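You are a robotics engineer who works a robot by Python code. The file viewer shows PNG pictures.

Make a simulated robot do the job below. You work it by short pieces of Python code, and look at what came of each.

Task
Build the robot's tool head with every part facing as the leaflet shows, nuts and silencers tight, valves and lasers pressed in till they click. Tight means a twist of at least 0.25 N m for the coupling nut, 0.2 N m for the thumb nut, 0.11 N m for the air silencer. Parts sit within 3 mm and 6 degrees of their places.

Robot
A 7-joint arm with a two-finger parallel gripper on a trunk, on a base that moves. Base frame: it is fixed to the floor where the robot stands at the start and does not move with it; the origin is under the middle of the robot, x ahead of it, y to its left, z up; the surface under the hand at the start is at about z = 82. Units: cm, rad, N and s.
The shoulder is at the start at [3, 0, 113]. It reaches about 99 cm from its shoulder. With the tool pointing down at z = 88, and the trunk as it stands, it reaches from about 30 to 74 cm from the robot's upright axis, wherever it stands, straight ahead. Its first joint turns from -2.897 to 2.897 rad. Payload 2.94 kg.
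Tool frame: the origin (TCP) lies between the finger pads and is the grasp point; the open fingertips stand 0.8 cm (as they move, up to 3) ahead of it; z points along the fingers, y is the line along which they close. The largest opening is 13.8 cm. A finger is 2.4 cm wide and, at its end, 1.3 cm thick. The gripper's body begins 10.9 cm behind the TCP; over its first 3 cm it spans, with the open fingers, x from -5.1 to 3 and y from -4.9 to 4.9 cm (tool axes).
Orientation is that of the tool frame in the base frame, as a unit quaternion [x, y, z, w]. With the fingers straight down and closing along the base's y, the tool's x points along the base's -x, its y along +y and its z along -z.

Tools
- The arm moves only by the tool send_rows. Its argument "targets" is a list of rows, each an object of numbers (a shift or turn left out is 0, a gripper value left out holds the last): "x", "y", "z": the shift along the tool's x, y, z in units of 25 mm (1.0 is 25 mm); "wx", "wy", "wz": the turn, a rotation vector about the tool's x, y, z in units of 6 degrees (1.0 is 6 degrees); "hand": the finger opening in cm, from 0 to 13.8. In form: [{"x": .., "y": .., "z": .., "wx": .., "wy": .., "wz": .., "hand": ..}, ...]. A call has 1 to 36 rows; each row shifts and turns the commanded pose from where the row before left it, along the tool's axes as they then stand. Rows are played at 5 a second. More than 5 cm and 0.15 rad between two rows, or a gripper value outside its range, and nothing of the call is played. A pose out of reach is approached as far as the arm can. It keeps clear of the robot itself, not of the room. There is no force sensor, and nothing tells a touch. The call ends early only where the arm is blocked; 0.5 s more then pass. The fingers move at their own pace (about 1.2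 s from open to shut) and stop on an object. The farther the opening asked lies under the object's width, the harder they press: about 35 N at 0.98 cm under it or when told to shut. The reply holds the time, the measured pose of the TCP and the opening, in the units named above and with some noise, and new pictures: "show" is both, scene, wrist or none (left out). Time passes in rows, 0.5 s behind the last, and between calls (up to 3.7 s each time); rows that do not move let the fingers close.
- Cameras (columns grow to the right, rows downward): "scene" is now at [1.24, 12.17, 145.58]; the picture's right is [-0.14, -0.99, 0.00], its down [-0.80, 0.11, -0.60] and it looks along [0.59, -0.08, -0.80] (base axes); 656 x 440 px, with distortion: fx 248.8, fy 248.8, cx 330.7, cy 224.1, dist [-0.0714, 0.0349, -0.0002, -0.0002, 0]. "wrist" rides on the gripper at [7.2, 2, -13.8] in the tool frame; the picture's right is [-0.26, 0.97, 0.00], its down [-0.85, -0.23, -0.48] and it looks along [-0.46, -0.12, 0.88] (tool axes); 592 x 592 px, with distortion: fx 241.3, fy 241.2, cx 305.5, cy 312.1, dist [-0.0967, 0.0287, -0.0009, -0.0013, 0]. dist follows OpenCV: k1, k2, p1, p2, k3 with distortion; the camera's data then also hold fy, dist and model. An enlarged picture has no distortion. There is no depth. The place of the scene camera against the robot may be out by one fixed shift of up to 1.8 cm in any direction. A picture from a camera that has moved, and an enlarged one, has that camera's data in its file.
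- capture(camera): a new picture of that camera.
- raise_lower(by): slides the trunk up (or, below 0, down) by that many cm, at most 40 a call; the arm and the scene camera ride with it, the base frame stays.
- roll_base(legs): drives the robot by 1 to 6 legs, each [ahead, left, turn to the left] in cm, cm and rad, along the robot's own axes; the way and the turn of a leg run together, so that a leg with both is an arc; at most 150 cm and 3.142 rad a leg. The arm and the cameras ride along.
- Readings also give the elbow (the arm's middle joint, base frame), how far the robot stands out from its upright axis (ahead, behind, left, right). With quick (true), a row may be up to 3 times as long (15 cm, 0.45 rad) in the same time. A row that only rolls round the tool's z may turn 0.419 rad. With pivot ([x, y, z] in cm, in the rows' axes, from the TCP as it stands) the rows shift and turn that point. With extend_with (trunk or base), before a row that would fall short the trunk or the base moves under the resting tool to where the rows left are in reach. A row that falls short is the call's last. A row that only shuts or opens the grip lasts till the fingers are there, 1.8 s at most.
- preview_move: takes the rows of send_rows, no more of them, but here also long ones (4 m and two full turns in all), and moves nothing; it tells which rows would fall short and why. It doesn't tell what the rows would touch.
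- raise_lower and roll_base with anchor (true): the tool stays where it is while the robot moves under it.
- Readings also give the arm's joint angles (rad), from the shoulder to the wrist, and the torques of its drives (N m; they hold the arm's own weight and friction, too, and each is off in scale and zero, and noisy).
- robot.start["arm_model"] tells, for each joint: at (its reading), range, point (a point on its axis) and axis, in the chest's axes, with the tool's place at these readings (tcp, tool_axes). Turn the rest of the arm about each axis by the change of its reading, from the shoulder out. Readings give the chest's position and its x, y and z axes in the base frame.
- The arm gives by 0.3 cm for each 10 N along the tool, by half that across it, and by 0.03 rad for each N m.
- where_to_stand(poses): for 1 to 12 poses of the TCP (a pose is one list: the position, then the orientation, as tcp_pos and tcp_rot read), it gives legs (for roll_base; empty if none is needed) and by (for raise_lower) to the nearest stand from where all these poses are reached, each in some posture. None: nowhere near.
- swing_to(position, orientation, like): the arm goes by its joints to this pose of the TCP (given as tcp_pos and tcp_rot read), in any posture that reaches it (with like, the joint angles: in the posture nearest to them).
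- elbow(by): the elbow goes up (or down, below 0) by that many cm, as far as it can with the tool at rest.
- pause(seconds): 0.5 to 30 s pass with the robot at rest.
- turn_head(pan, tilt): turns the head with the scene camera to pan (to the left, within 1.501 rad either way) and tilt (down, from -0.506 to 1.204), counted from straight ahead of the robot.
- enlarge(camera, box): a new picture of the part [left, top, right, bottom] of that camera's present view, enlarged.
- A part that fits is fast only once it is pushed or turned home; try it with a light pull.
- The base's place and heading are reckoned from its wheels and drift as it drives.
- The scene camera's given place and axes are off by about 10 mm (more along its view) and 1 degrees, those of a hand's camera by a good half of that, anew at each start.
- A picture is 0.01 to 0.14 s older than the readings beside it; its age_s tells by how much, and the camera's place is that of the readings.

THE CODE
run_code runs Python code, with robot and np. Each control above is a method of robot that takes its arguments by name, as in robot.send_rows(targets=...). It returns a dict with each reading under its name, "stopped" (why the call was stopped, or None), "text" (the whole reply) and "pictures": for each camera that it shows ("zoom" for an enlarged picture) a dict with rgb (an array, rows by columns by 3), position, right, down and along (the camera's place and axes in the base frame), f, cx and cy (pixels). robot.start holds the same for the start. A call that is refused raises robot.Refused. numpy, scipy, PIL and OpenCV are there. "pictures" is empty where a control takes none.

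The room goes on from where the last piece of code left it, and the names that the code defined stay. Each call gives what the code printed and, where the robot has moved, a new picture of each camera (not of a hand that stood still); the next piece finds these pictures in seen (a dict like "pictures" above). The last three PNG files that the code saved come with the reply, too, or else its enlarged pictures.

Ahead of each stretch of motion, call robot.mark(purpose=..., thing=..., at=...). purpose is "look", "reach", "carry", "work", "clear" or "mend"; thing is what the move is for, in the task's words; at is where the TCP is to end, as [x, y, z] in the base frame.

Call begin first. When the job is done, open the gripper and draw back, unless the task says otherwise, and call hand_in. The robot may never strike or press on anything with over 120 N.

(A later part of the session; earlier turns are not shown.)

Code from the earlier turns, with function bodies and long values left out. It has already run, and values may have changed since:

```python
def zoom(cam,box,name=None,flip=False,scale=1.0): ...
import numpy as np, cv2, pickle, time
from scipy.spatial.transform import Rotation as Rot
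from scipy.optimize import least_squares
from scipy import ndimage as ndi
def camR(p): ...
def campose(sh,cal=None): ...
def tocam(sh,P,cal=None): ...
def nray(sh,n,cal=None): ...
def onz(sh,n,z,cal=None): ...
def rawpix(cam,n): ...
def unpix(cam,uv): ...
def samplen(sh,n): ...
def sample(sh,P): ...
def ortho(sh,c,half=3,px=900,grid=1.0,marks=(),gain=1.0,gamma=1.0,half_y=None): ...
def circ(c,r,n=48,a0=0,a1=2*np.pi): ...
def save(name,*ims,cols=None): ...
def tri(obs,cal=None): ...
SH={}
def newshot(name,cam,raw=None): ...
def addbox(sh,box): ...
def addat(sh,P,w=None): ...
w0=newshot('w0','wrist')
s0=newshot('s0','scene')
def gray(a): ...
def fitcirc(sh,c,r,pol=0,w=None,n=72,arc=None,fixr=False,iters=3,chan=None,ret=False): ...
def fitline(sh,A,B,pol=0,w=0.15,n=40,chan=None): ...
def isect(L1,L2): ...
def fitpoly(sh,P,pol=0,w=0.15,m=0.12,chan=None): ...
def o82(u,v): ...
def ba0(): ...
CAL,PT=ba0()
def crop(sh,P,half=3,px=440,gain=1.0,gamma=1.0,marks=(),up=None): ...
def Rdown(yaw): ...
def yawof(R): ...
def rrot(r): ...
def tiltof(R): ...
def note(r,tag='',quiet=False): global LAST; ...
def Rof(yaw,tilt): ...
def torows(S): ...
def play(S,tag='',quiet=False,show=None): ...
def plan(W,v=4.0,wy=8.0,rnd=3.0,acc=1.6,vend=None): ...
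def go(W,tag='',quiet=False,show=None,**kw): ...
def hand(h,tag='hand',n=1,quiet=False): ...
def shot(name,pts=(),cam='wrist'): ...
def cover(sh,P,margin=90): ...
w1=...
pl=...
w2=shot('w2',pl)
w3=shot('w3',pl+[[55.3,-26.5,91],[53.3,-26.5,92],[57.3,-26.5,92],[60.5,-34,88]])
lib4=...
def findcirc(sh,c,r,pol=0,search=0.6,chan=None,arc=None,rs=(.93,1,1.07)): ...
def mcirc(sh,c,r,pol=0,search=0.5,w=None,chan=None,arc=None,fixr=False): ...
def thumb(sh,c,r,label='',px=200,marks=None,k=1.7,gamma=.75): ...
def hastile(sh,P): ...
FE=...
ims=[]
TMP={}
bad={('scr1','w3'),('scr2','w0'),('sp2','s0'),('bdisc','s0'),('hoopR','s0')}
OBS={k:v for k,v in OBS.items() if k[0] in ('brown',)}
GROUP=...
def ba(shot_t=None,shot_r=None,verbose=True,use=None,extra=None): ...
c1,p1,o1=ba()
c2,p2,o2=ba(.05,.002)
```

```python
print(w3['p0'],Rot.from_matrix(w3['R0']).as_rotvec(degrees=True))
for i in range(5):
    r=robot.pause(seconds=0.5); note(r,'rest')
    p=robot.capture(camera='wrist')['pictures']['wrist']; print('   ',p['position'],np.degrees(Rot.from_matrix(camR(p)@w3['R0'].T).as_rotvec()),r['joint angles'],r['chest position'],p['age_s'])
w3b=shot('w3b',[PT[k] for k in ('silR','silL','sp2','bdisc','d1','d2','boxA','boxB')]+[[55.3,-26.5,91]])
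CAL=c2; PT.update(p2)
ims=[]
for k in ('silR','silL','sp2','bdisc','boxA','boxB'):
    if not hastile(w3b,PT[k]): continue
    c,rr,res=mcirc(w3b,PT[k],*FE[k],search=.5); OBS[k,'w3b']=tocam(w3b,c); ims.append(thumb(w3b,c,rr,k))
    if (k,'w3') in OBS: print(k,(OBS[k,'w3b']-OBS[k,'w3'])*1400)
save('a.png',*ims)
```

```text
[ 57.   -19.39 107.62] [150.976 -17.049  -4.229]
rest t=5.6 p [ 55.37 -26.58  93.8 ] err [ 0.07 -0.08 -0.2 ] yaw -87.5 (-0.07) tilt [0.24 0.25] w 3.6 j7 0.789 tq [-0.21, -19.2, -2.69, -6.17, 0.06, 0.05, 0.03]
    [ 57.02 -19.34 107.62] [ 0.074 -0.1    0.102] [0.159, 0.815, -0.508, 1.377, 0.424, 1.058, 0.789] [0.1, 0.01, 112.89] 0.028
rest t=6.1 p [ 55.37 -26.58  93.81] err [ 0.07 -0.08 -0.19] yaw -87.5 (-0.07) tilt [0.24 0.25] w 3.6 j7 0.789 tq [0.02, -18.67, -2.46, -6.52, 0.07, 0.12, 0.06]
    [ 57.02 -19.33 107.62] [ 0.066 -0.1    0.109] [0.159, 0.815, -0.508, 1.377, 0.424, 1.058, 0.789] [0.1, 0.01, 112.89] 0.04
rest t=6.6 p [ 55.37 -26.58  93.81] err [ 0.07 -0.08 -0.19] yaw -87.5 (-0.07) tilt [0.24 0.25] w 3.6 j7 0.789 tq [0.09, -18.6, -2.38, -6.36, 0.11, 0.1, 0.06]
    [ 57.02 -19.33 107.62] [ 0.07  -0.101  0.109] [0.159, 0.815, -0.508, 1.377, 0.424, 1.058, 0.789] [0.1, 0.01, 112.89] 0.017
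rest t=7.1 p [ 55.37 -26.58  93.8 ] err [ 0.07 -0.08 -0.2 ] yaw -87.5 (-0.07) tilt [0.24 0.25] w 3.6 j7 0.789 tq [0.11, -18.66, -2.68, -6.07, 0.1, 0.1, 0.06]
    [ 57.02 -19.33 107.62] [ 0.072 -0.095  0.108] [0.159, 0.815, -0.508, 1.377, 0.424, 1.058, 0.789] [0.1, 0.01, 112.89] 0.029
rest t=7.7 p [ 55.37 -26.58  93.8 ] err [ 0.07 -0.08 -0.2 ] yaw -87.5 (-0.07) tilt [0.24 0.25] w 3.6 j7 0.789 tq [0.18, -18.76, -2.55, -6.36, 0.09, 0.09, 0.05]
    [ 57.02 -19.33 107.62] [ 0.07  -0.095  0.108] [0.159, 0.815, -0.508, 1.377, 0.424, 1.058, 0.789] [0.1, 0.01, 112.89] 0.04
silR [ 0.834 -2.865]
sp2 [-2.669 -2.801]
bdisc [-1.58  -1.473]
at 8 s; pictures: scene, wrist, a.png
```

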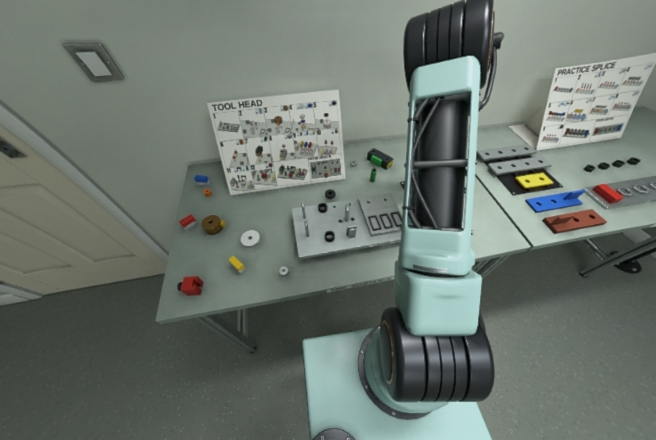

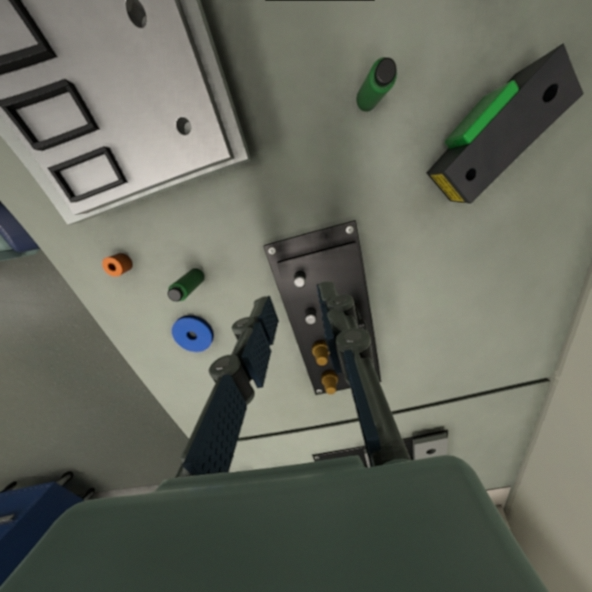

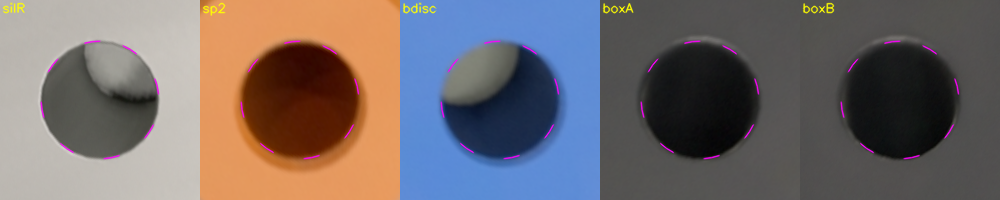

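```python
for w in (w0,w1,w2,w3,w3b):
    R=rrot(w['read']); print(w['name'],R.T@(w['p0']-w['read']['tcp_pos']),(R.T@w['R0']).T.round(4).tolist())
al=np.array([-0.4590,-0.1240,0.8797]); al/=np.linalg.norm(al); rt=np.array([al[1],-al[0],0]); rt/=np.linalg.norm(rt)
MR=np.array([rt,np.cross(al,rt),al]).T; MT=-al*15.68; print(MR.T,MT)
def toolpose(sh):
    R=sh['R0']@MR.T; return sh['p0']-R@MT,R
def T2W(sh,P): p,R=toolpose(sh); return p+np.array(P,float)@R.T
def W2T(sh,P): p,R=toolpose(sh); return (np.array(P,float)-p)@R
for w in (w0,w1,w2,w3,w3b):
    p,R=toolpose(w); print(w['name'],p-w['cmd'][0],np.array(w['read']['tcp_pos'])-w['cmd'][0],yawof(R)-w['cmd'][1],tiltof(R))
OBS={k:v for k,v in OBS.items() if k[1]!='w3'}
CAL,p2,o2=ba(.04,.001); PT.update(p2)
def planeview(sh,o,a,b,ra,rb,s=100,gamma=.6,marks=(),tool=True,grid=0.5):
    """picture of the plane o+a*u+b*v (tool frame): u to the right, v downward"""
    u=np.arange(ra[0],ra[1],1/s); v=np.arange(rb[0],rb[1],1/s); o,a,b=[np.array(x,float) for x in (o,a,b)]
    P=o+a*u[None,:,None]+b*v[:,None,None]; im=sample(sh,T2W(sh,P) if tool else P); im=np.clip(255*(im/255)**gamma,0,255).astype(np.uint8).copy()
    for x in np.arange(np.ceil(ra[0]/grid)*grid,ra[1],grid):
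        cv2.putText(im,'%g'%round(x,2),(int((x-ra[0])*s)-8,12),0,.4,(255,255,0),1,cv2.LINE_AA)
        for y in np.arange(np.ceil(rb[0]/grid)*grid,rb[1],grid): cv2.circle(im,(int(round((x-ra[0])*s)),int(round((y-rb[0])*s))),1,(255,255,0),-1)
    for y in np.arange(np.ceil(rb[0]/grid)*grid,rb[1],grid): cv2.putText(im,'%g'%round(y,2),(1,int((y-rb[0])*s)+4),0,.4,(255,255,0),1,cv2.LINE_AA)
    return im
for P in ([1.2,2.5,-1],[1.2,-2.5,-1],[1.2,2.5,2.5],[1.2,-2.5,2.5],[1.2,-2.5,-4],[1.2,2.5,-4]): cover(w3b,T2W(w3b,P))
save('a.png',planeview(w0,[0,-6.91,0],[1,0,0],[0,0,1],(-2.5,2.5),(-4,3)),planeview(w0,[0,6.91,0],[1,0,0],[0,0,1],(-2.5,2.5),(-4,3)),planeview(w3b,[0,-1.8,0],[1,0,0],[0,0,1],(-2.5,2.5),(-2,5)))
save('b.png',planeview(w0,[1.2,0,0],[0,1,0],[0,0,1],(-10,10),(-8,3),s=80))
save('c.png',planeview(w3b,[1.2,0,0],[0,1,0],[0,0,1],(-5,5),(-6,4.5),s=100))
```

```text
w0 [  7.183   1.92  -13.694] [[-0.2614, 0.9652, -0.0003], [-0.8498, -0.2303, -0.4741], [-0.4577, -0.1237, 0.8805]]
w1 [  7.187   1.945 -13.87 ] [[-0.2612, 0.9653, 0.0008], [-0.849, -0.2294, -0.476], [-0.4593, -0.125, 0.8795]]
w2 [  7.077   1.954 -13.89 ] [[-0.263, 0.9648, 0.0018], [-0.8494, -0.2306, -0.4747], [-0.4576, -0.1264, 0.8801]]
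w3 [  7.198   1.915 -13.789] [[-0.2613, 0.9653, -0.002], [-0.8481, -0.2305, -0.4771], [-0.461, -0.123, 0.8788]]
w3b [  7.231   2.016 -13.781] [[-0.2622, 0.965, 0.0011], [-0.8491, -0.2301, -0.4754], [-0.4586, -0.1256, 0.8797]]
[[-0.261  0.965  0.   ]
 [-0.849 -0.229 -0.475]
 [-0.459 -0.124  0.88 ]] [  7.197   1.944 -13.794]
w0 [-0.006 -0.02  -0.071] [0.   0.   0.04] -0.03611761652697752 [0.032 0.039]
w1 [-0.205  0.04  -0.01 ] [-0.21  0.06 -0.09] -0.043735357109916606 [-0.007 -0.055]
w2 [0.045 0.102 0.01 ] [ 0.02  0.2  -0.08] -0.1313422872821164 [-0.012 -0.036]
w3 [ 0.058 -0.111 -0.201] [ 0.07 -0.08 -0.21] -0.2590380814995683 [0.082 0.194]
w3b [ 0.115 -0.037 -0.213] [ 0.07 -0.08 -0.2 ] -0.1512292435055116 [0.176 0.264]
cost 11.1 n 59 wrist [ 0.583 -0.764 -0.234] [-0.055  0.099 -0.278] sd [0.094 0.361 0.607] scene [-0.32   1.063 -1.274] [0.153 0.367 0.74 ]
  s0 14 rms px 0.10 mean [0. 0.] d [0. 0. 0.] [0. 0. 0.]
  w0 17 rms px 0.12 mean [ 0. -0.] d [-0.014 -0.003 -0.014] [ 0.035 -0.009 -0.037]
  w1 13 rms px 0.13 mean [-0.    0.01] d [0.022 0.006 0.   ] [-0.048 -0.007  0.062]
  w2 10 rms px 0.08 mean [ 0.01 -0.01] d [ 0.002 -0.022  0.117] [0.015 0.08  0.006]
  w3b 5 rms px 0.06 mean [-0.01  0.01] d [-0.006  0.016 -0.033] [-0.009 -0.035 -0.02 ]
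at 8 s; pictures: a.png, b.png, c.png
```

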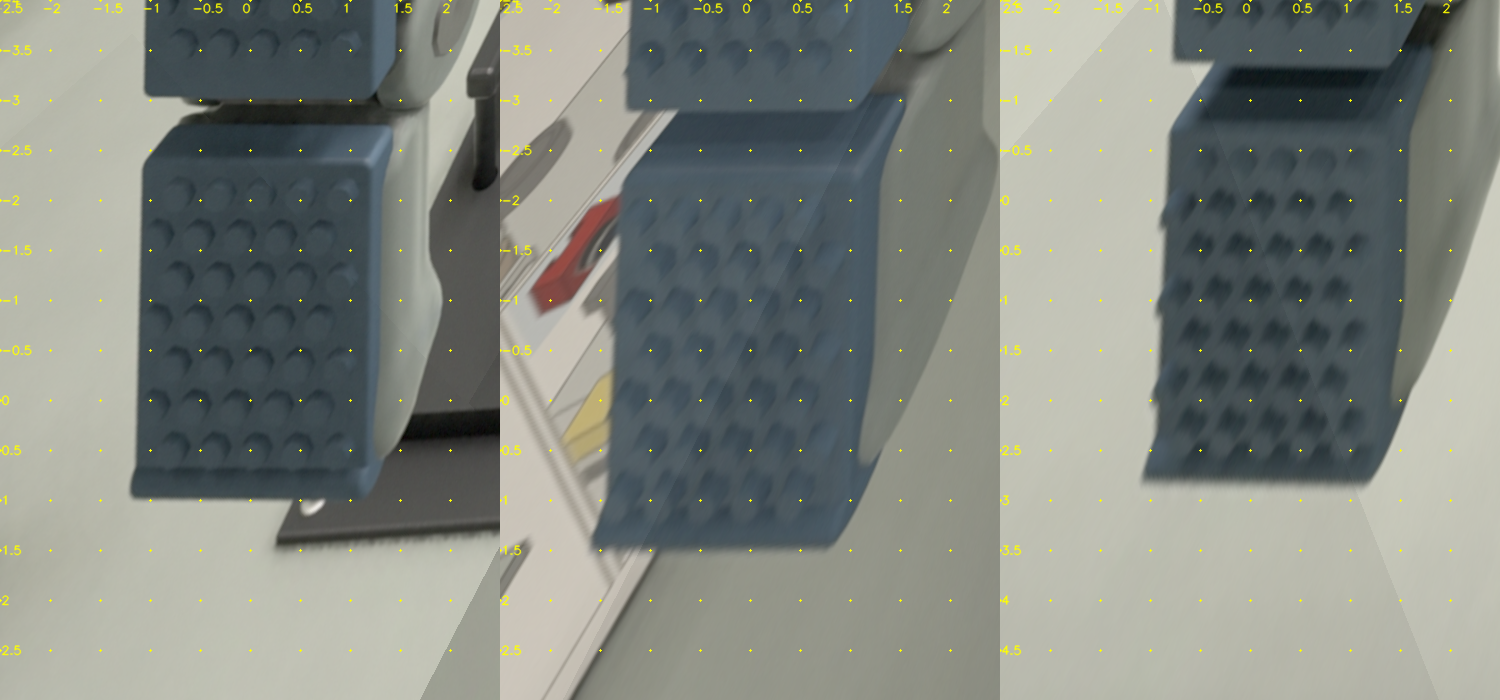

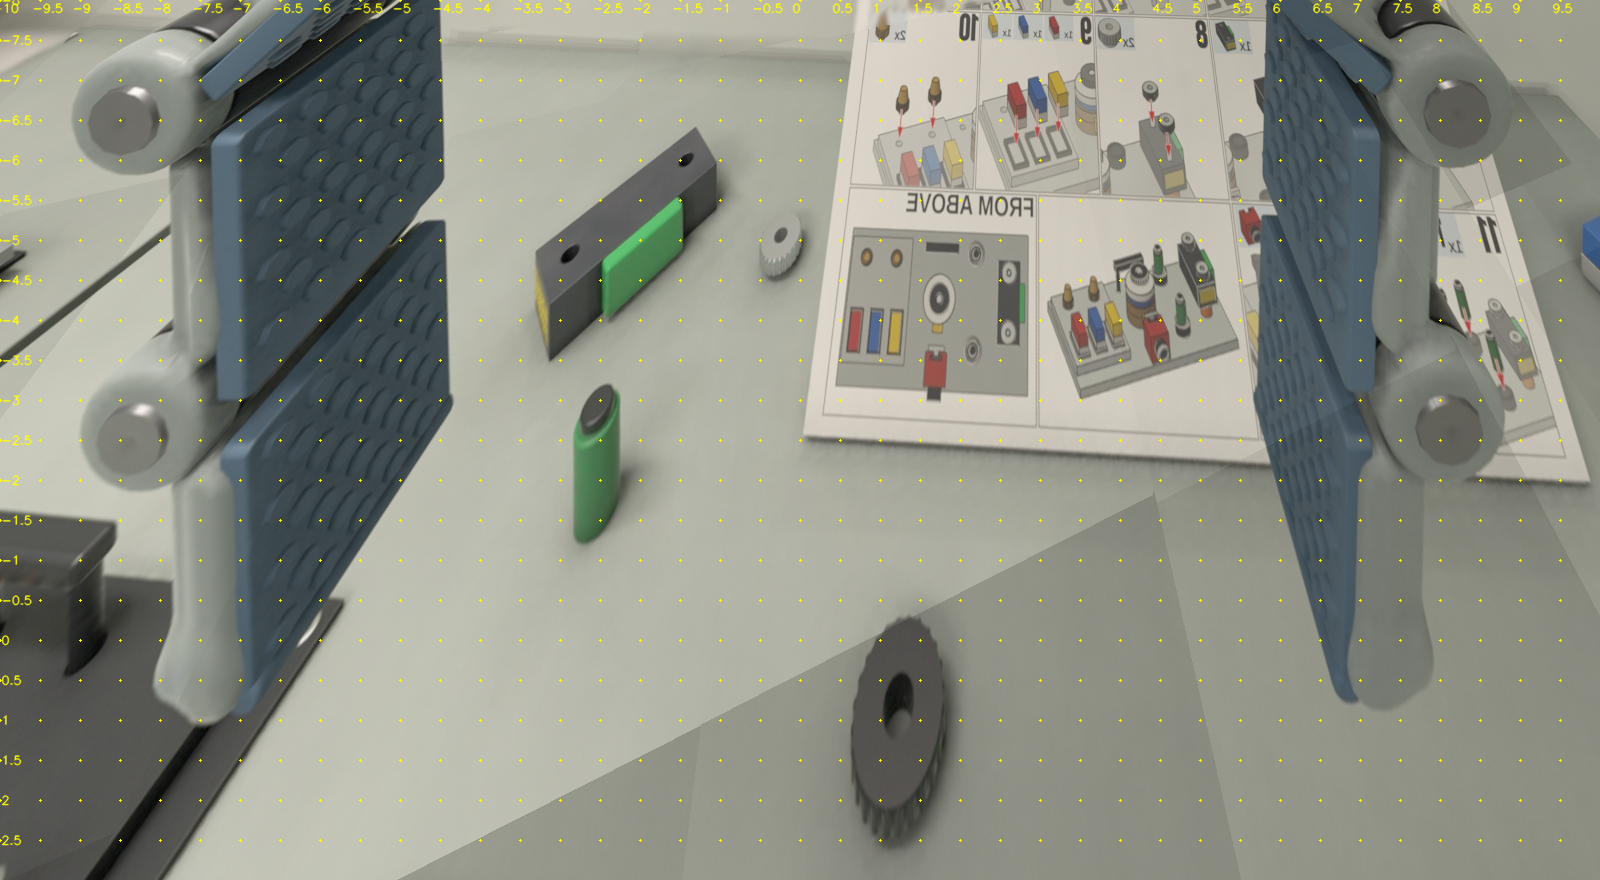

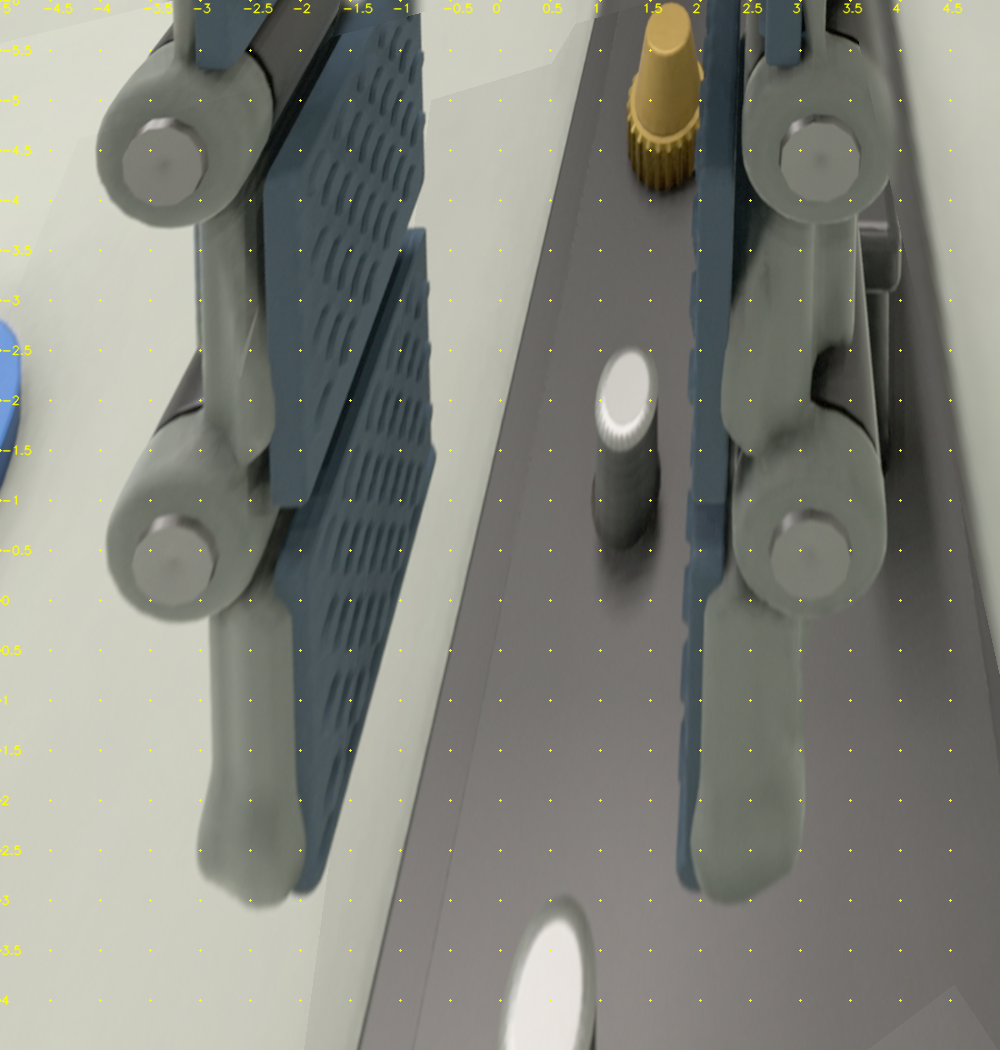

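```python
def reframe(sh,pf,Rf):
    q=dict(sh); q['p0']=Rf.T@(sh['p0']-pf); q['R0']=Rf.T@sh['R0']; return q
PERM=np.array([[0,0,1],[1,0,0],[0,1,0.]])  # frame axes: X=tool y, Y=tool z, Z=tool x
def pinshot(sh): p,R=toolpose(sh); return reframe(sh,p,R@PERM)
def tipz(w): return 0.8+2.2*(np.sqrt(1-((w/2-1.0)/8.8)**2)-np.sqrt(1-(5.9/8.8)**2))/(1-np.sqrt(1-(5.9/8.8)**2))
PIN={}; ims=[]
for sh in (w0,w1,w2,w3b):
    q=pinshot(sh); w=sh['read']['width']
    for lev,dz in ((0,-3.35),(1,-7.35)):
        for sg in (-1,1):
            c=[sg*(w/2+1.35),tipz(w)+dz,1.2]
            if not hastile(q,c): continue
            c,rr,res=mcirc(q,c,.4,0,search=.4,w=.04,arc=[0,180] if 0 else None)
            PIN[sh['name'],lev,sg]=tocam(q,c); ims.append(thumb(q,c,rr,'%s %d %d %.3f'%(sh['name'],lev,sg,rr),px=250)); print(sh['name'],w,lev,sg,c,rr,res)
save('a.png',*ims,cols=6)
```

```text
w0 13.82 0 -1 [-8.342 -2.515  1.2  ] 0.43498904507825525 0.016740704002520816
w0 13.82 0 1 [ 8.114 -2.631  1.2  ] 0.43038636724880946 0.009955791648989465
w0 13.82 1 -1 [-8.452 -6.496  1.2  ] 0.43848251849084 0.014141613955789008
w0 13.82 1 1 [ 8.21  -6.584  1.2  ] 0.42249588493856133 0.006243739269343776
w1 9.06 0 -1 [-5.954 -0.861  1.2  ] 0.43638581001655674 0.012558444927437157
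w1 9.06 0 1 [ 5.764 -0.986  1.2  ] 0.4228262140105672 0.006847807041665033
w1 9.06 1 1 [ 5.863 -4.939  1.2  ] 0.4178371335293614 0.005315044870179521
w2 4.95 0 -1 [-3.964 -0.359  1.2  ] 0.39467204847159276 0.004680561371146641
w2 4.95 0 1 [ 3.894 -0.227  1.2  ] 0.3732280178869733 0.01219906380214878
w2 4.95 1 -1 [-4.194 -4.272  1.2  ] 0.4594925537634602 0.010945749871361269
w3b 3.6 0 -1 [-3.281 -0.349  1.2  ] 0.3966520677531718 0.0031283149810197365
w3b 3.6 0 1 [ 3.1   -0.408  1.2  ] 0.3936583168592283 0.003577139156084077
w3b 3.6 1 -1 [-3.383 -4.338  1.2  ] 0.39621264257972516 0.0026401198156888184
w3b 3.6 1 1 [ 3.199 -4.383  1.2  ] 0.39288516934920453 0.002760016184736188
at 8 s; pictures: a.png
```

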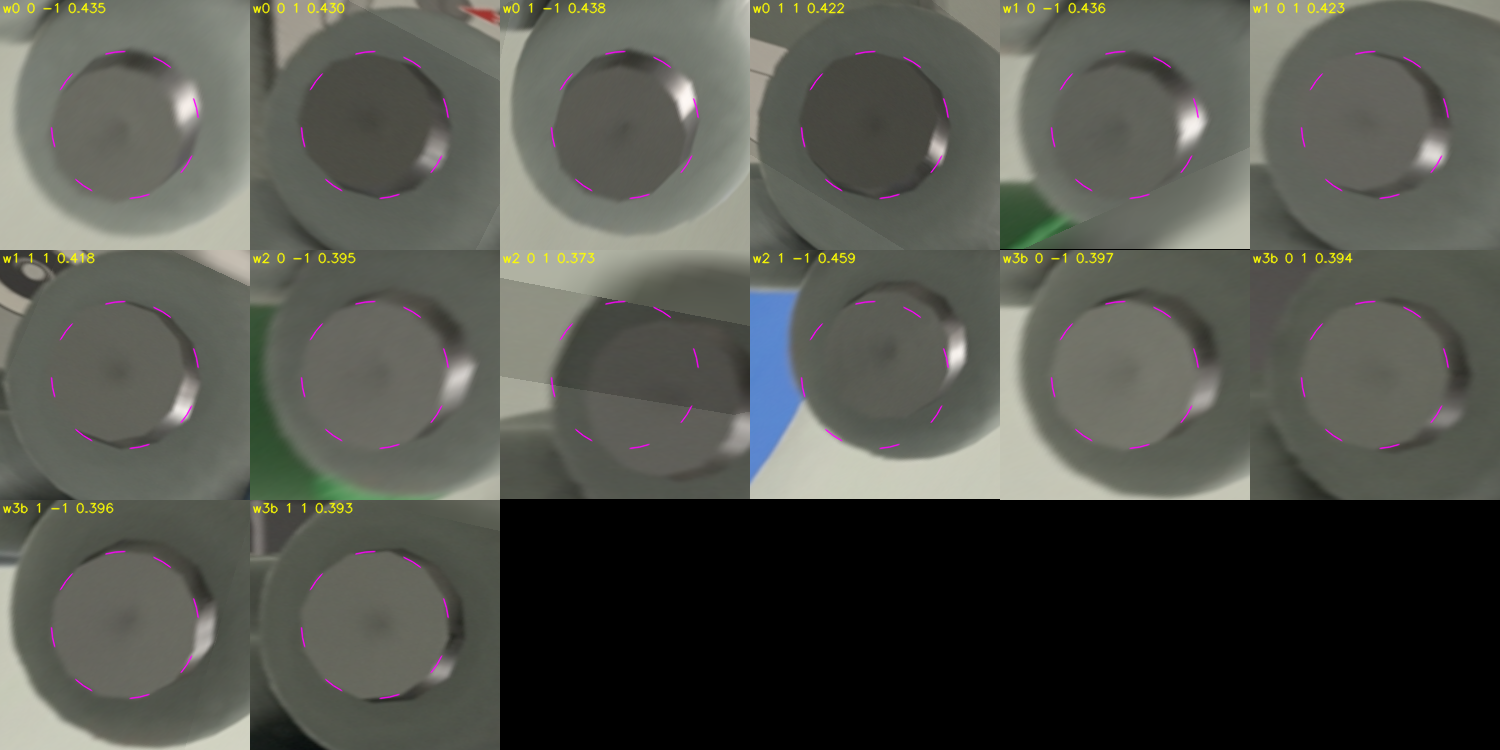

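```python
def fararc(sh,c,half=80):
    p,_=campose(sh); a=np.degrees(np.arctan2(c[1]-p[1],c[0]-p[0])); return [a-half,a+half]
def neararc(sh,c,half=80):
    a=fararc(sh,c,half); return [a[0]+180,a[1]+180]
ims=[]
for (sn,lev,sg),n in list(PIN.items()):
    if sn=='w2' and (lev,sg)!=(0,-1): del PIN[sn,lev,sg]; continue
    q=pinshot(SH[sn]); c=onz(q,n,1.2)
    c,rr,res=fitcirc(q,c,.394,0,w=.06,arc=fararc(q,c,85),fixr=True); PIN[sn,lev,sg]=tocam(q,c); print(sn,lev,sg,c,res); ims.append(thumb(q,c,rr,sn,px=200))
save('a.png',*ims,cols=6)
def pinres(p,X,show=False):
    c=p[:6]; pc=MT+MR@c[:3]; Rc=MR@Rot.from_rotvec(c[3:6]).as_matrix(); r=[]
    # pin plane x=b from the known opening
    D={k:Rc@np.r_[n,1] for k,n in PIN.items()}; pairs=[(s,l) for (s,l,g) in PIN if g==1 and (s,l,-1) in PIN]
    sep=np.array([D[s,l,1][1]/D[s,l,1][0]-D[s,l,-1][1]/D[s,l,-1][0] for s,l in pairs]); w=np.array([SH[s]['read']['width'] for s,l in pairs]); L=np.array([l for s,l in pairs])
    A=np.c_[sep,-1.0*(L==0),-1.0*(L==1)]; sol=np.linalg.lstsq(A,w,rcond=None)[0]; t=sol[0]
    P={k:pc+d*t/d[0] for k,d in D.items()}
    for s,l in pairs:
        a,b=P[s,l,1],P[s,l,-1]; r+=[(a[1]+b[1])/2/.015,(a[2]-b[2])/.015]
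        if show: print(s,l,a,b)
    r+=list((A@sol-w)/.03)
    if show: print('b',pc[0]+t,sol,'cam',pc)
    return r
c3,p3,o3=ba(.04,.001,extra=pinres); print(np.array(pinres(c3['wrist'],None,True)))
```

```text
w0 0 -1 [-8.401 -2.461  1.2  ] 0.004468849945056969
w0 0 1 [ 8.135 -2.583  1.2  ] 0.0034209813723508906
w0 1 -1 [-8.508 -6.462  1.2  ] 0.00293421503371007
w0 1 1 [ 8.233 -6.549  1.2  ] 0.003732968585080514
w1 0 -1 [-6.006 -0.804  1.2  ] 0.007110422271019618
w1 0 1 [ 5.776 -0.893  1.2  ] 0.009446192078656745
w1 1 1 [ 5.881 -4.89   1.2  ] 0.007035452855534732
w2 0 -1 [-3.966 -0.357  1.2  ] 0.004601524668199269
w3b 0 -1 [-3.284 -0.346  1.2  ] 0.003405480799330729
w3b 0 1 [ 3.099 -0.407  1.2  ] 0.0037685973314540593
w3b 1 -1 [-3.386 -4.336  1.2  ] 0.0030176126311522236
w3b 1 1 [ 3.197 -4.384  1.2  ] 0.0031315151055538795
cost 12.5 n 59 wrist [ 0.649 -0.89  -0.218] [-0.063  0.187 -0.499] sd [0.033 0.331 0.608] scene [-0.259  1.191 -1.325] [0.152 0.253 0.533]
  s0 14 rms px 0.10 mean [0. 0.] d [0. 0. 0.] [0. 0. 0.]
  w0 17 rms px 0.12 mean [0. 0.] d [-0.002  0.013 -0.02 ] [ 0.033 -0.011 -0.043]
  w1 13 rms px 0.13 mean [-0.    0.01] d [0.004 0.009 0.004] [-0.058 -0.01   0.057]
  w2 10 rms px 0.09 mean [ 0.01 -0.01] d [-0.014 -0.019  0.128] [0.009 0.085 0.004]
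  w3b 5 rms px 0.05 mean [-0.    0.01] d [-0.001 -0.003 -0.029] [ 0.001 -0.034 -0.009]
w0 0 [ 1.217  8.321 -2.359] [ 1.217 -8.322 -2.359]
w0 1 [ 1.217  8.422 -6.377] [ 1.217 -8.426 -6.373]
w1 0 [ 1.217  5.924 -0.667] [ 1.217 -5.934 -0.678]
w3b 0 [ 1.217  3.215 -0.198] [ 1.217 -3.21  -0.193]
w3b 1 [ 1.217  3.315 -4.215] [ 1.217 -3.31  -4.209]
b 1.2171575061416569 [-6.667  2.815  3.026] cam [  7.884   2.802 -13.563]
[-0.04   0.027 -0.147 -0.254 -0.336  0.749  0.17  -0.329  0.19  -0.441  0.255  0.05  -0.575  0.319 -0.05 ]
at 8 s; pictures: a.png
```

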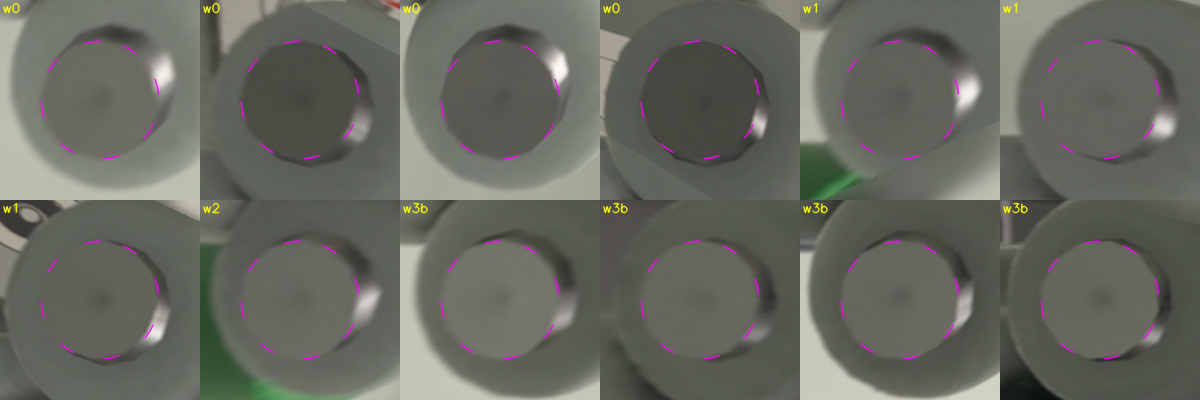

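```python
CAL=c3; PT.update(p3)
save('a.png',planeview(w0,[0,-6.91,0],[1,0,0],[0,0,1],(-2,2),(-3,2),s=140),planeview(w0,[0,6.91,0],[1,0,0],[0,0,1],(-2,2),(-3,2),s=140),planeview(w3b,[0,-1.8,0],[1,0,0],[0,0,1],(-2,2),(-1,4),s=140))
save('b.png',planeview(w3b,[1.15,0,0],[0,1,0],[0,0,1],(-4.5,4.5),(-1.5,4),s=160))
```

```text
at 8 s; pictures: a.png, b.png
```

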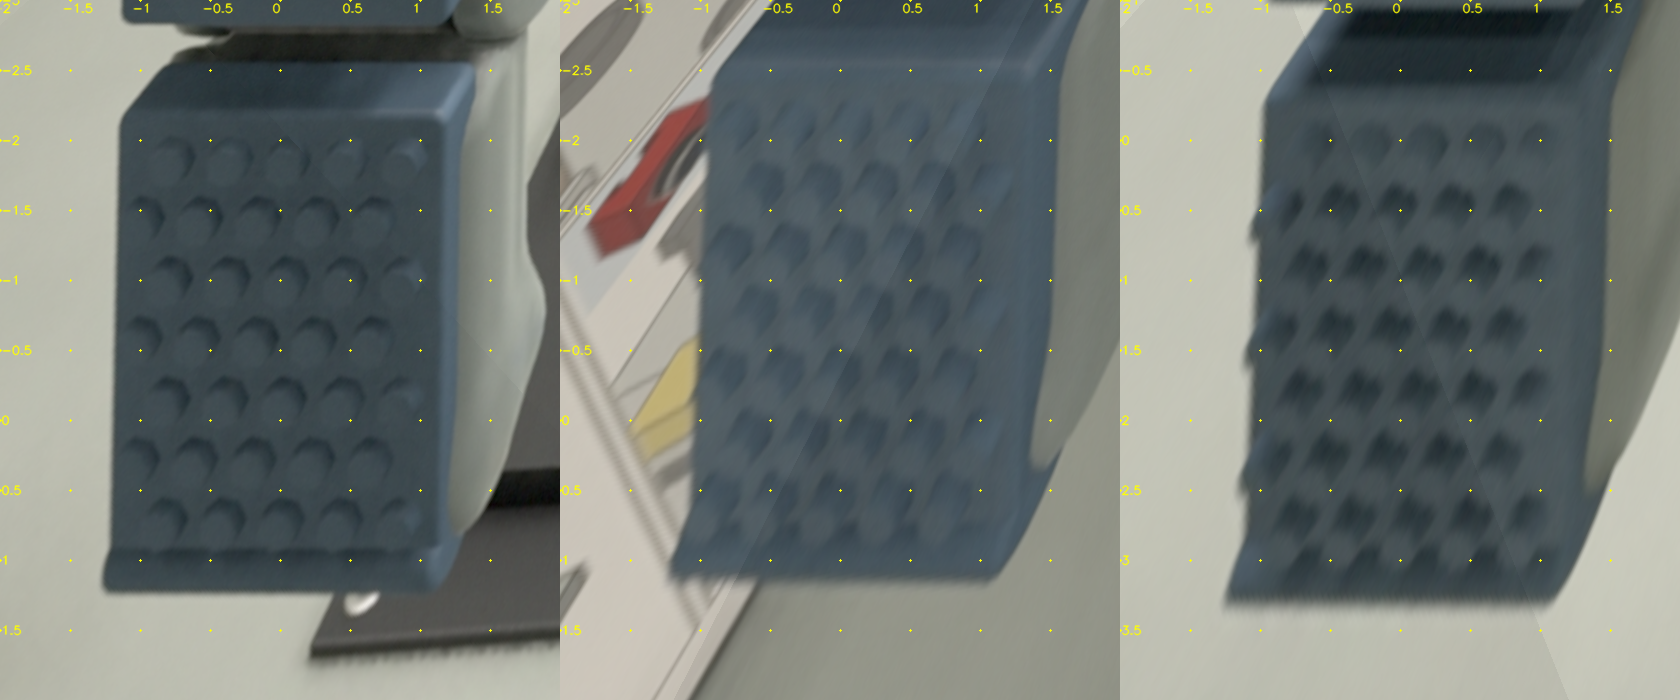

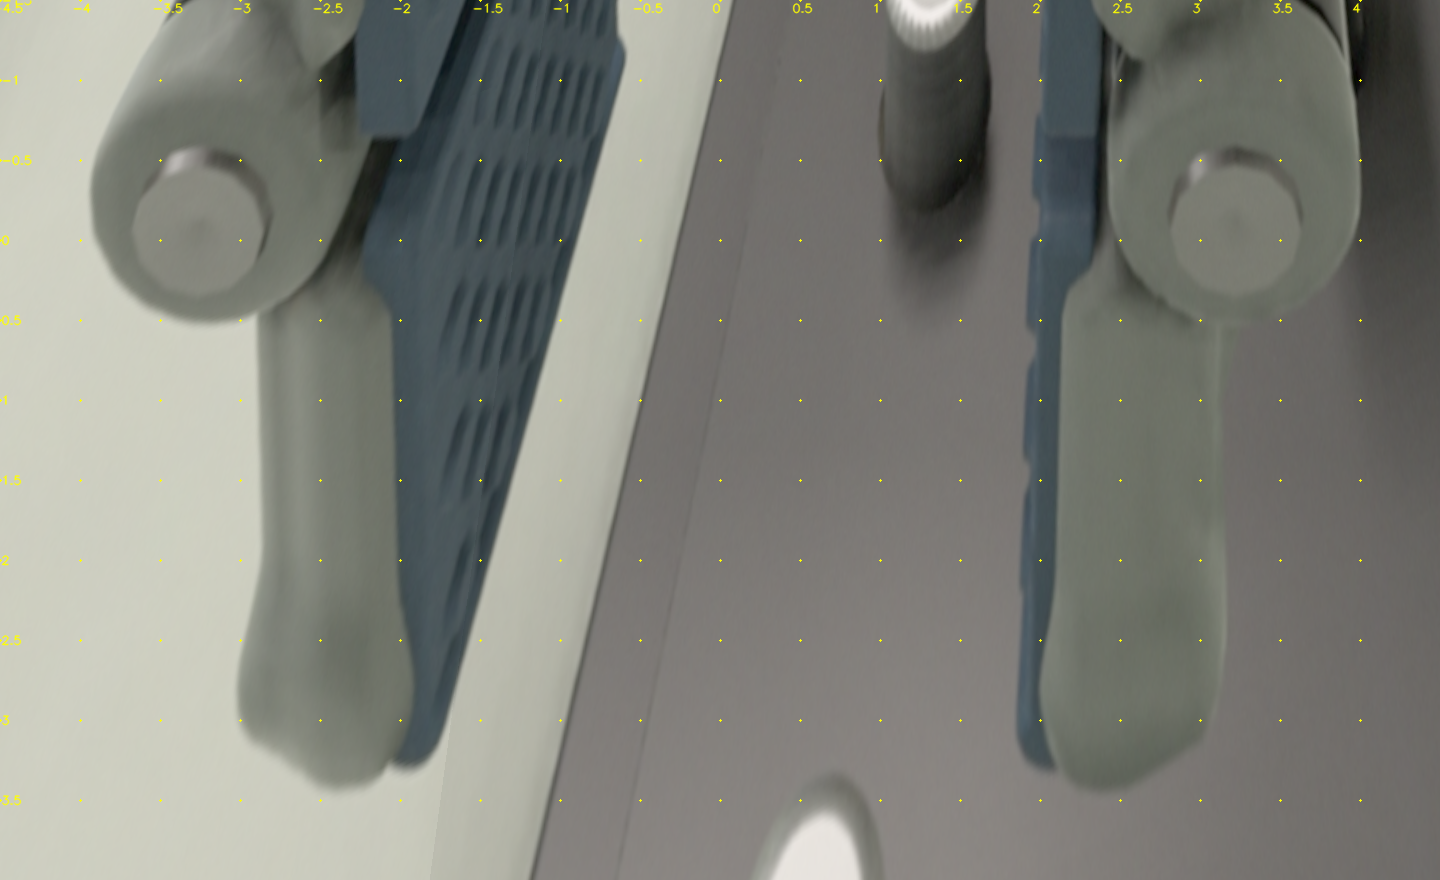

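```python
def tipz(w): return 2.97-(6.42-np.sqrt(6.42**2-((w-4.2)/2)**2))
def pinres(p,X,show=False):
    c=p[:6]; pc=MT+MR@c[:3]; Rc=MR@Rot.from_rotvec(c[3:6]).as_matrix(); r=[]
    D={k:Rc@np.r_[n,1] for k,n in PIN.items()}; pairs=[(s,l) for (s,l,g) in PIN if g==1 and (s,l,-1) in PIN]
    sep=np.array([D[s,l,1][1]/D[s,l,1][0]-D[s,l,-1][1]/D[s,l,-1][0] for s,l in pairs]); w=np.array([SH[s]['read']['width'] for s,l in pairs]); L=np.array([l for s,l in pairs])
    A=np.c_[sep,-1.0*(L==0),-1.0*(L==1)]; sol=np.linalg.lstsq(A,w,rcond=None)[0]; t=sol[0]
    P={k:pc+d*t/d[0] for k,d in D.items()}
    for s,l in pairs:
        a,b=P[s,l,1],P[s,l,-1]; r+=[(a[1]+b[1])/2/.015,(a[2]-b[2])/.015]
        if show: print(s,l,a,b)
    r+=list((A@sol-w)/.03); r.append((P['w0',0,1][2]+2.74)/.02)
    if show: print('b',pc[0]+t,sol,'cam',pc)
    return r
CAL,p3,o3=ba(.04,.001,extra=pinres); PT.update(p3); pinres(CAL['wrist'],None,True)
for k in p3: print(k,p3[k])
ims=[]
for k in ('d1','d2'):
    X,_=tri([(SH[s],TMP[k,s][0]) for s in ('w0','w1','w2','w3')]); print(k,X,_)
    for it in range(2):
        ob=[]
        for sh in (w0,w1,w2,w3b):
            c,rr,res=fitcirc(sh,X,.4,0 ,w=.06,fixr=False); ob.append((sh,tocam(sh,c)))
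            if it: ims.append(thumb(sh,c,rr,'%s %s %.3f'%(k,sh['name'],rr),px=300,k=2.2,marks=[circ(c,rr)[i:i+3] for i in range(0,46,6)]+[circ(c-[0,0,.2],.6)[i:i+3] for i in range(0,46,6)])); print(c,rr,res)
        X,e=tri(ob); print(X,e)
    PT[k]=X
save('a.png',*ims,cols=4)
save('b.png',ortho(w3b,[57,-29,83.3],half=6,px=800),ortho(w2,[57,-29,83.3],half=6,px=800))
```

```text
cost 12.7 n 59 wrist [ 0.649 -0.709 -0.553] [-0.064  0.186 -0.499] sd [0.033 0.048 0.035] scene [-0.26   0.966 -1.631] [0.152 0.254 0.533]
  s0 14 rms px 0.10 mean [0. 0.] d [0. 0. 0.] [0. 0. 0.]
  w0 17 rms px 0.12 mean [0. 0.] d [-0.002  0.013 -0.02 ] [ 0.034 -0.011 -0.043]
  w1 13 rms px 0.13 mean [-0.    0.01] d [0.003 0.009 0.004] [-0.058 -0.01   0.057]
  w2 10 rms px 0.09 mean [ 0.01 -0.01] d [-0.014 -0.018  0.128] [0.008 0.085 0.004]
  w3b 5 rms px 0.05 mean [-0.  0.] d [-0.001 -0.004 -0.029] [ 0.001 -0.034 -0.009]
w0 0 [ 1.217  8.32  -2.74 ] [ 1.217 -8.322 -2.74 ]
w0 1 [ 1.217  8.422 -6.758] [ 1.217 -8.426 -6.754]
w1 0 [ 1.217  5.924 -1.047] [ 1.217 -5.934 -1.059]
w3b 0 [ 1.217  3.215 -0.579] [ 1.217 -3.209 -0.574]
w3b 1 [ 1.217  3.315 -4.596] [ 1.217 -3.309 -4.59 ]
b 1.2174347387806943 [-6.667  2.815  3.026] cam [  7.885   2.802 -13.944]
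bdisc [ 40.173 -31.948  82.753]
boxA [ 71.927 -20.374  85.324]
boxB [ 77.235 -16.1    85.323]
brown [51.308 43.066 85.016]
cnut [59.175  3.892 83.51 ]
dowL [44.86   2.868 85.787]
dowR [45.057 -0.934 85.784]
hoopL [50.833  3.774 85.784]
hoopR [51.089 -1.223 85.785]
p1top [40.926 13.288 93.006]
ptop [44.965  0.963 92.902]
silL [49.884 -7.105 87.165]
silR [ 50.17  -12.706  87.166]
sp2 [ 35.878 -21.352  83.755]
tn1 [31.956 21.115 83.511]
tn2 [74.214 -7.642 83.51 ]
white [44.825 30.943 82.99 ]
d1 [ 55.38  -27.193  84.916] [0.037842502147466296, 0.04572712176848287, 0.022735369672735255, 0.05642335019486236]
[ 55.394 -27.13   84.986] [0.018927609556167943, 0.016368944028488437, 0.03149547368031808, 0.027802784729822755]
[ 55.463 -27.184  84.986] 0.4459949814683859 0.014858999924767231
[ 55.411 -27.135  84.986] 0.4491443943660717 0.008856978923342008
[ 55.423 -27.227  84.986] 0.42327616373481114 0.004046211158186453
[ 55.414 -27.109  84.986] 0.43118165182119317 0.004145858389368207
[ 55.408 -27.103  85.072] [0.020625653105810462, 0.04056639417519669, 0.04797082430712144, 0.028583718895778442]
d2 [ 55.58  -31.663  84.963] [0.06078812869812383, 0.06711937312889658, 0.055286676907779365, 0.05601414241943679]
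[ 55.624 -31.669  84.961] [0.024975018885232757, 0.040782072154184106, 0.06809970501099133, 0.020129740098167506]
[ 55.718 -31.701  84.961] 0.45092029802981815 0.008884226221348943
[ 55.662 -31.657  84.961] 0.4505056503033883 0.0072070579424518
[ 55.657 -31.799  84.961] 0.44077769927485977 0.007435655841386748
[ 55.644 -31.666  84.961] 0.4176911393386048 0.003694134312993702
[ 55.647 -31.618  85.066] [0.030436663557360282, 0.049461109006120677, 0.06731369710812653, 0.012371131335774109]
at 8 s; pictures: a.png, b.png
```

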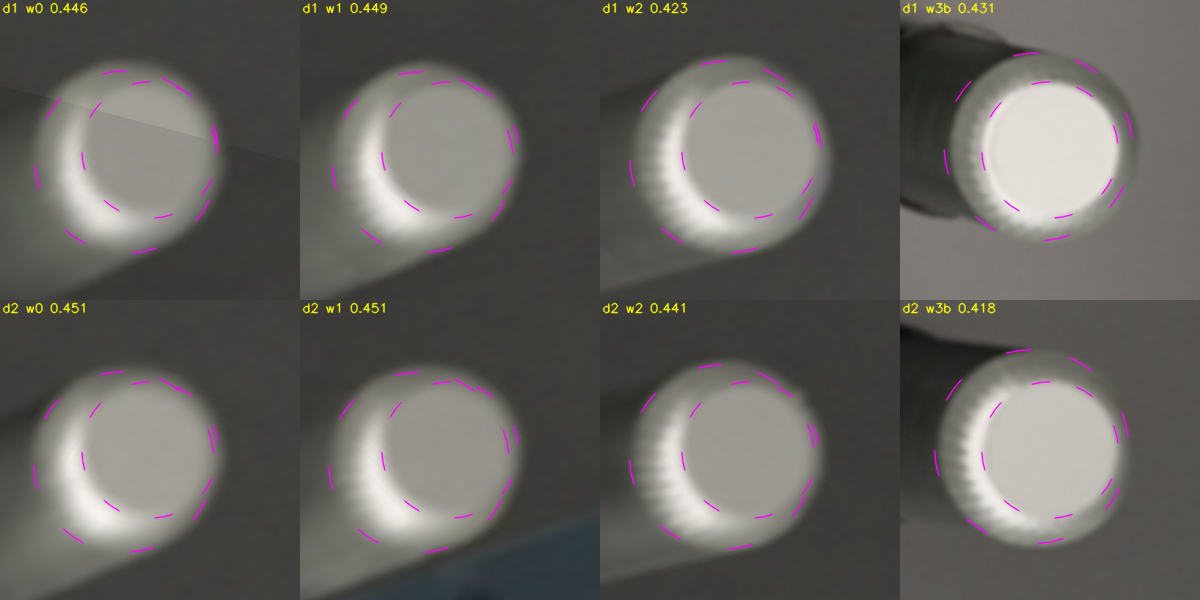

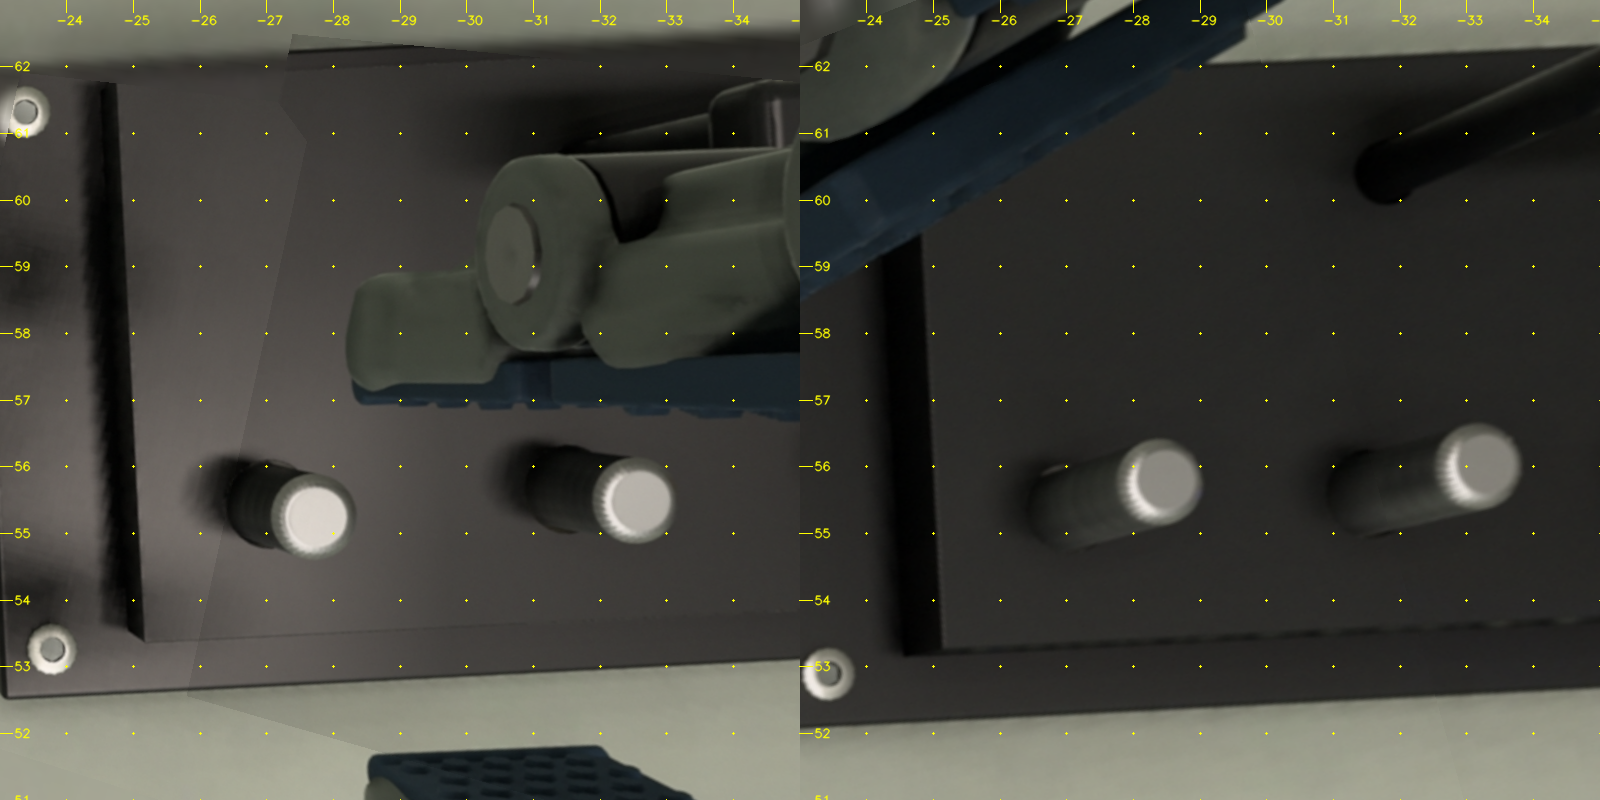

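```python
def campose(sh,cal=None):
    c=(cal or CAL)[sh['cam']]
    if cal is None and 'd' in sh: c=c+sh['d']
    R0=sh['R0']; R=R0@Rot.from_rotvec(c[3:6]).as_matrix()
    return sh['p0']+R0@c[:3],R
def toolpose(sh):
    p,R=campose(sh); c=CAL['wrist']; Rc=MR@Rot.from_rotvec(c[3:6]).as_matrix(); Rt=R@Rc.T
    return p-Rt@(MT+MR@c[:3]),Rt
def givenpose(sh):
    R=sh['R0']@MR.T; return sh['p0']-R@MT,R
def register(sh,obs,st=.05,sr=.001,verbose=True):
    """obs: list of (3D point, normalized coords)"""
    def f(d):
        p,R=campose(sh,{sh['cam']:CAL[sh['cam']]+d}); r=[]
        for X,n in obs: Q=(X-p)@R; r+=list((Q[:2]/Q[2]-n)*Q[2]/.008)
        return np.r_[r,d[:3]/st,d[3:]/sr]
    s=least_squares(f,np.zeros(6),loss='soft_l1',x_scale='jac'); sh['d']=s.x
    if verbose: print(' reg',sh['name'],len(obs),'dp',toolpose(sh)[0]-givenpose(sh)[0],'dr',np.degrees(sh['R0']@s.x[3:]).round(2),'res mm',(s.fun[:-6]*.08).round(2))
for sh in (w0,w1,w2,w3b): register(sh,[(PT[k],n) for (k,s),n in OBS.items() if s==sh['name']],.04,.001)
# hole depths
ims=[]
for k,sh,r_ in (('dowR',w2,.65),('dowL',w2,.65),('hoopL',w2,.47),('silL',w2,.55),('silR',w3b,.55)):
    ims.append(ortho(sh,PT[k],half=.9,px=330,grid=0,gamma=.6,marks=[circ(PT[k]-[0,0,d],r_)[i:i+2] for d in (.8,1.2,1.6) for i in range(0,46,2)]))
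save('a.png',*ims)
def settle(tag='rest',quiet=True): return note(robot.pause(seconds=0.5),tag,quiet)
def status(sh):
    p,R=toolpose(sh); g,_=givenpose(sh); print(' %s tool'%sh['name'],p,'-cmd',p-sh['cmd'][0],'given-cmd',g-sh['cmd'][0],'read-cmd',sh['read']['tcp_pos']-sh['cmd'][0],'yaw %.2f'%yawof(R),'tilt',tiltof(R).round(2),'w',sh['read']['width'])
r=go([dict(p=[55.38,-27.08,90],h=2.6),dict(p=[55.38,-27.08,86.5],v=1.5)],'at dowel')
settle(quiet=False)
g1=shot('g1',[PT['d1'],PT['d2'],PT['silR'],PT['sp2'],PT['bdisc']]); status(g1)
c,rr,res=fitcirc(g1,PT['d1'],.42,0,w=.08); print(c,rr,res,W2T(g1,c))
save('b.png',crop(g1,PT['d1'],3,800,up=[0,-1,0],marks=[circ(c,rr)],gamma=.7))
```

```text
reg w0 17 dp [-0.002 -0.002  0.02 ] dr [-0.02  0.05  0.03] res mm [ 0.01  0.01 -0.04 -0.05  0.02  0.03 -0.02 -0.02  0.05  0.01 -0.01  0.03 -0.03  0.02  0.01  0.1  -0.03 -0.06  0.02 -0.02 -0.    0.01 -0.01 -0.06  0.    0.04
  0.02 -0.08 -0.03  0.01  0.05  0.04  0.   -0.  ]
 reg w1 13 dp [ 0.015 -0.018  0.008] dr [-0.03 -0.06 -0.05] res mm [-0.02 -0.02 -0.   -0.02  0.01  0.   -0.02  0.   -0.06  0.   -0.04 -0.02  0.04 -0.03  0.02  0.    0.09  0.06 -0.05  0.01 -0.02 -0.01  0.05  0.05  0.   -0.01]
 reg w2 10 dp [ 0.021 -0.039 -0.123] dr [ 0.03 -0.07  0.04] res mm [ 0.02  0.   -0.   -0.   -0.   -0.    0.01 -0.01 -0.01  0.01 -0.02  0.01 -0.04 -0.    0.02  0.01  0.   -0.01  0.01 -0.02]
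 reg w3b 5 dp [-0.008  0.019  0.024] dr [ 0.01  0.03 -0.01] res mm [ 0.01 -0.01 -0.01  0.02  0.   -0.01 -0.   -0.    0.    0.  ]
at dowel t=9.0 p [ 55.33 -27.07  86.24] err [-0.05  0.01 -0.26] yaw -87.5 (-0.07) tilt [-0.    0.16] w 2.61 j7 0.756 tq [0.23, -19.61, -2.44, -5.17, 0.09, 0.09, 0.03]
rest t=9.5 p [ 55.32 -27.06  86.24] err [-0.06  0.02 -0.26] yaw -87.5 (+0.01) tilt [-0.    0.16] w 2.61 j7 0.756 tq [-0.08, -19.65, -2.39, -5.47, 0.18, 0.2, 0.06]
 g1 tool [ 55.329 -27.237  86.398] -cmd [-0.051 -0.157 -0.102] given-cmd [-0.051 -0.157 -0.102] read-cmd [-0.06  0.02 -0.26] yaw -87.65 tilt [-0.01  0.14] w 2.61
[ 55.303 -27.074  85.072] 0.4774883813415218 0.015621689643896496 [ 0.161 -0.019  1.327]
at 9 s; pictures: scene, wrist, a.png, b.png
```

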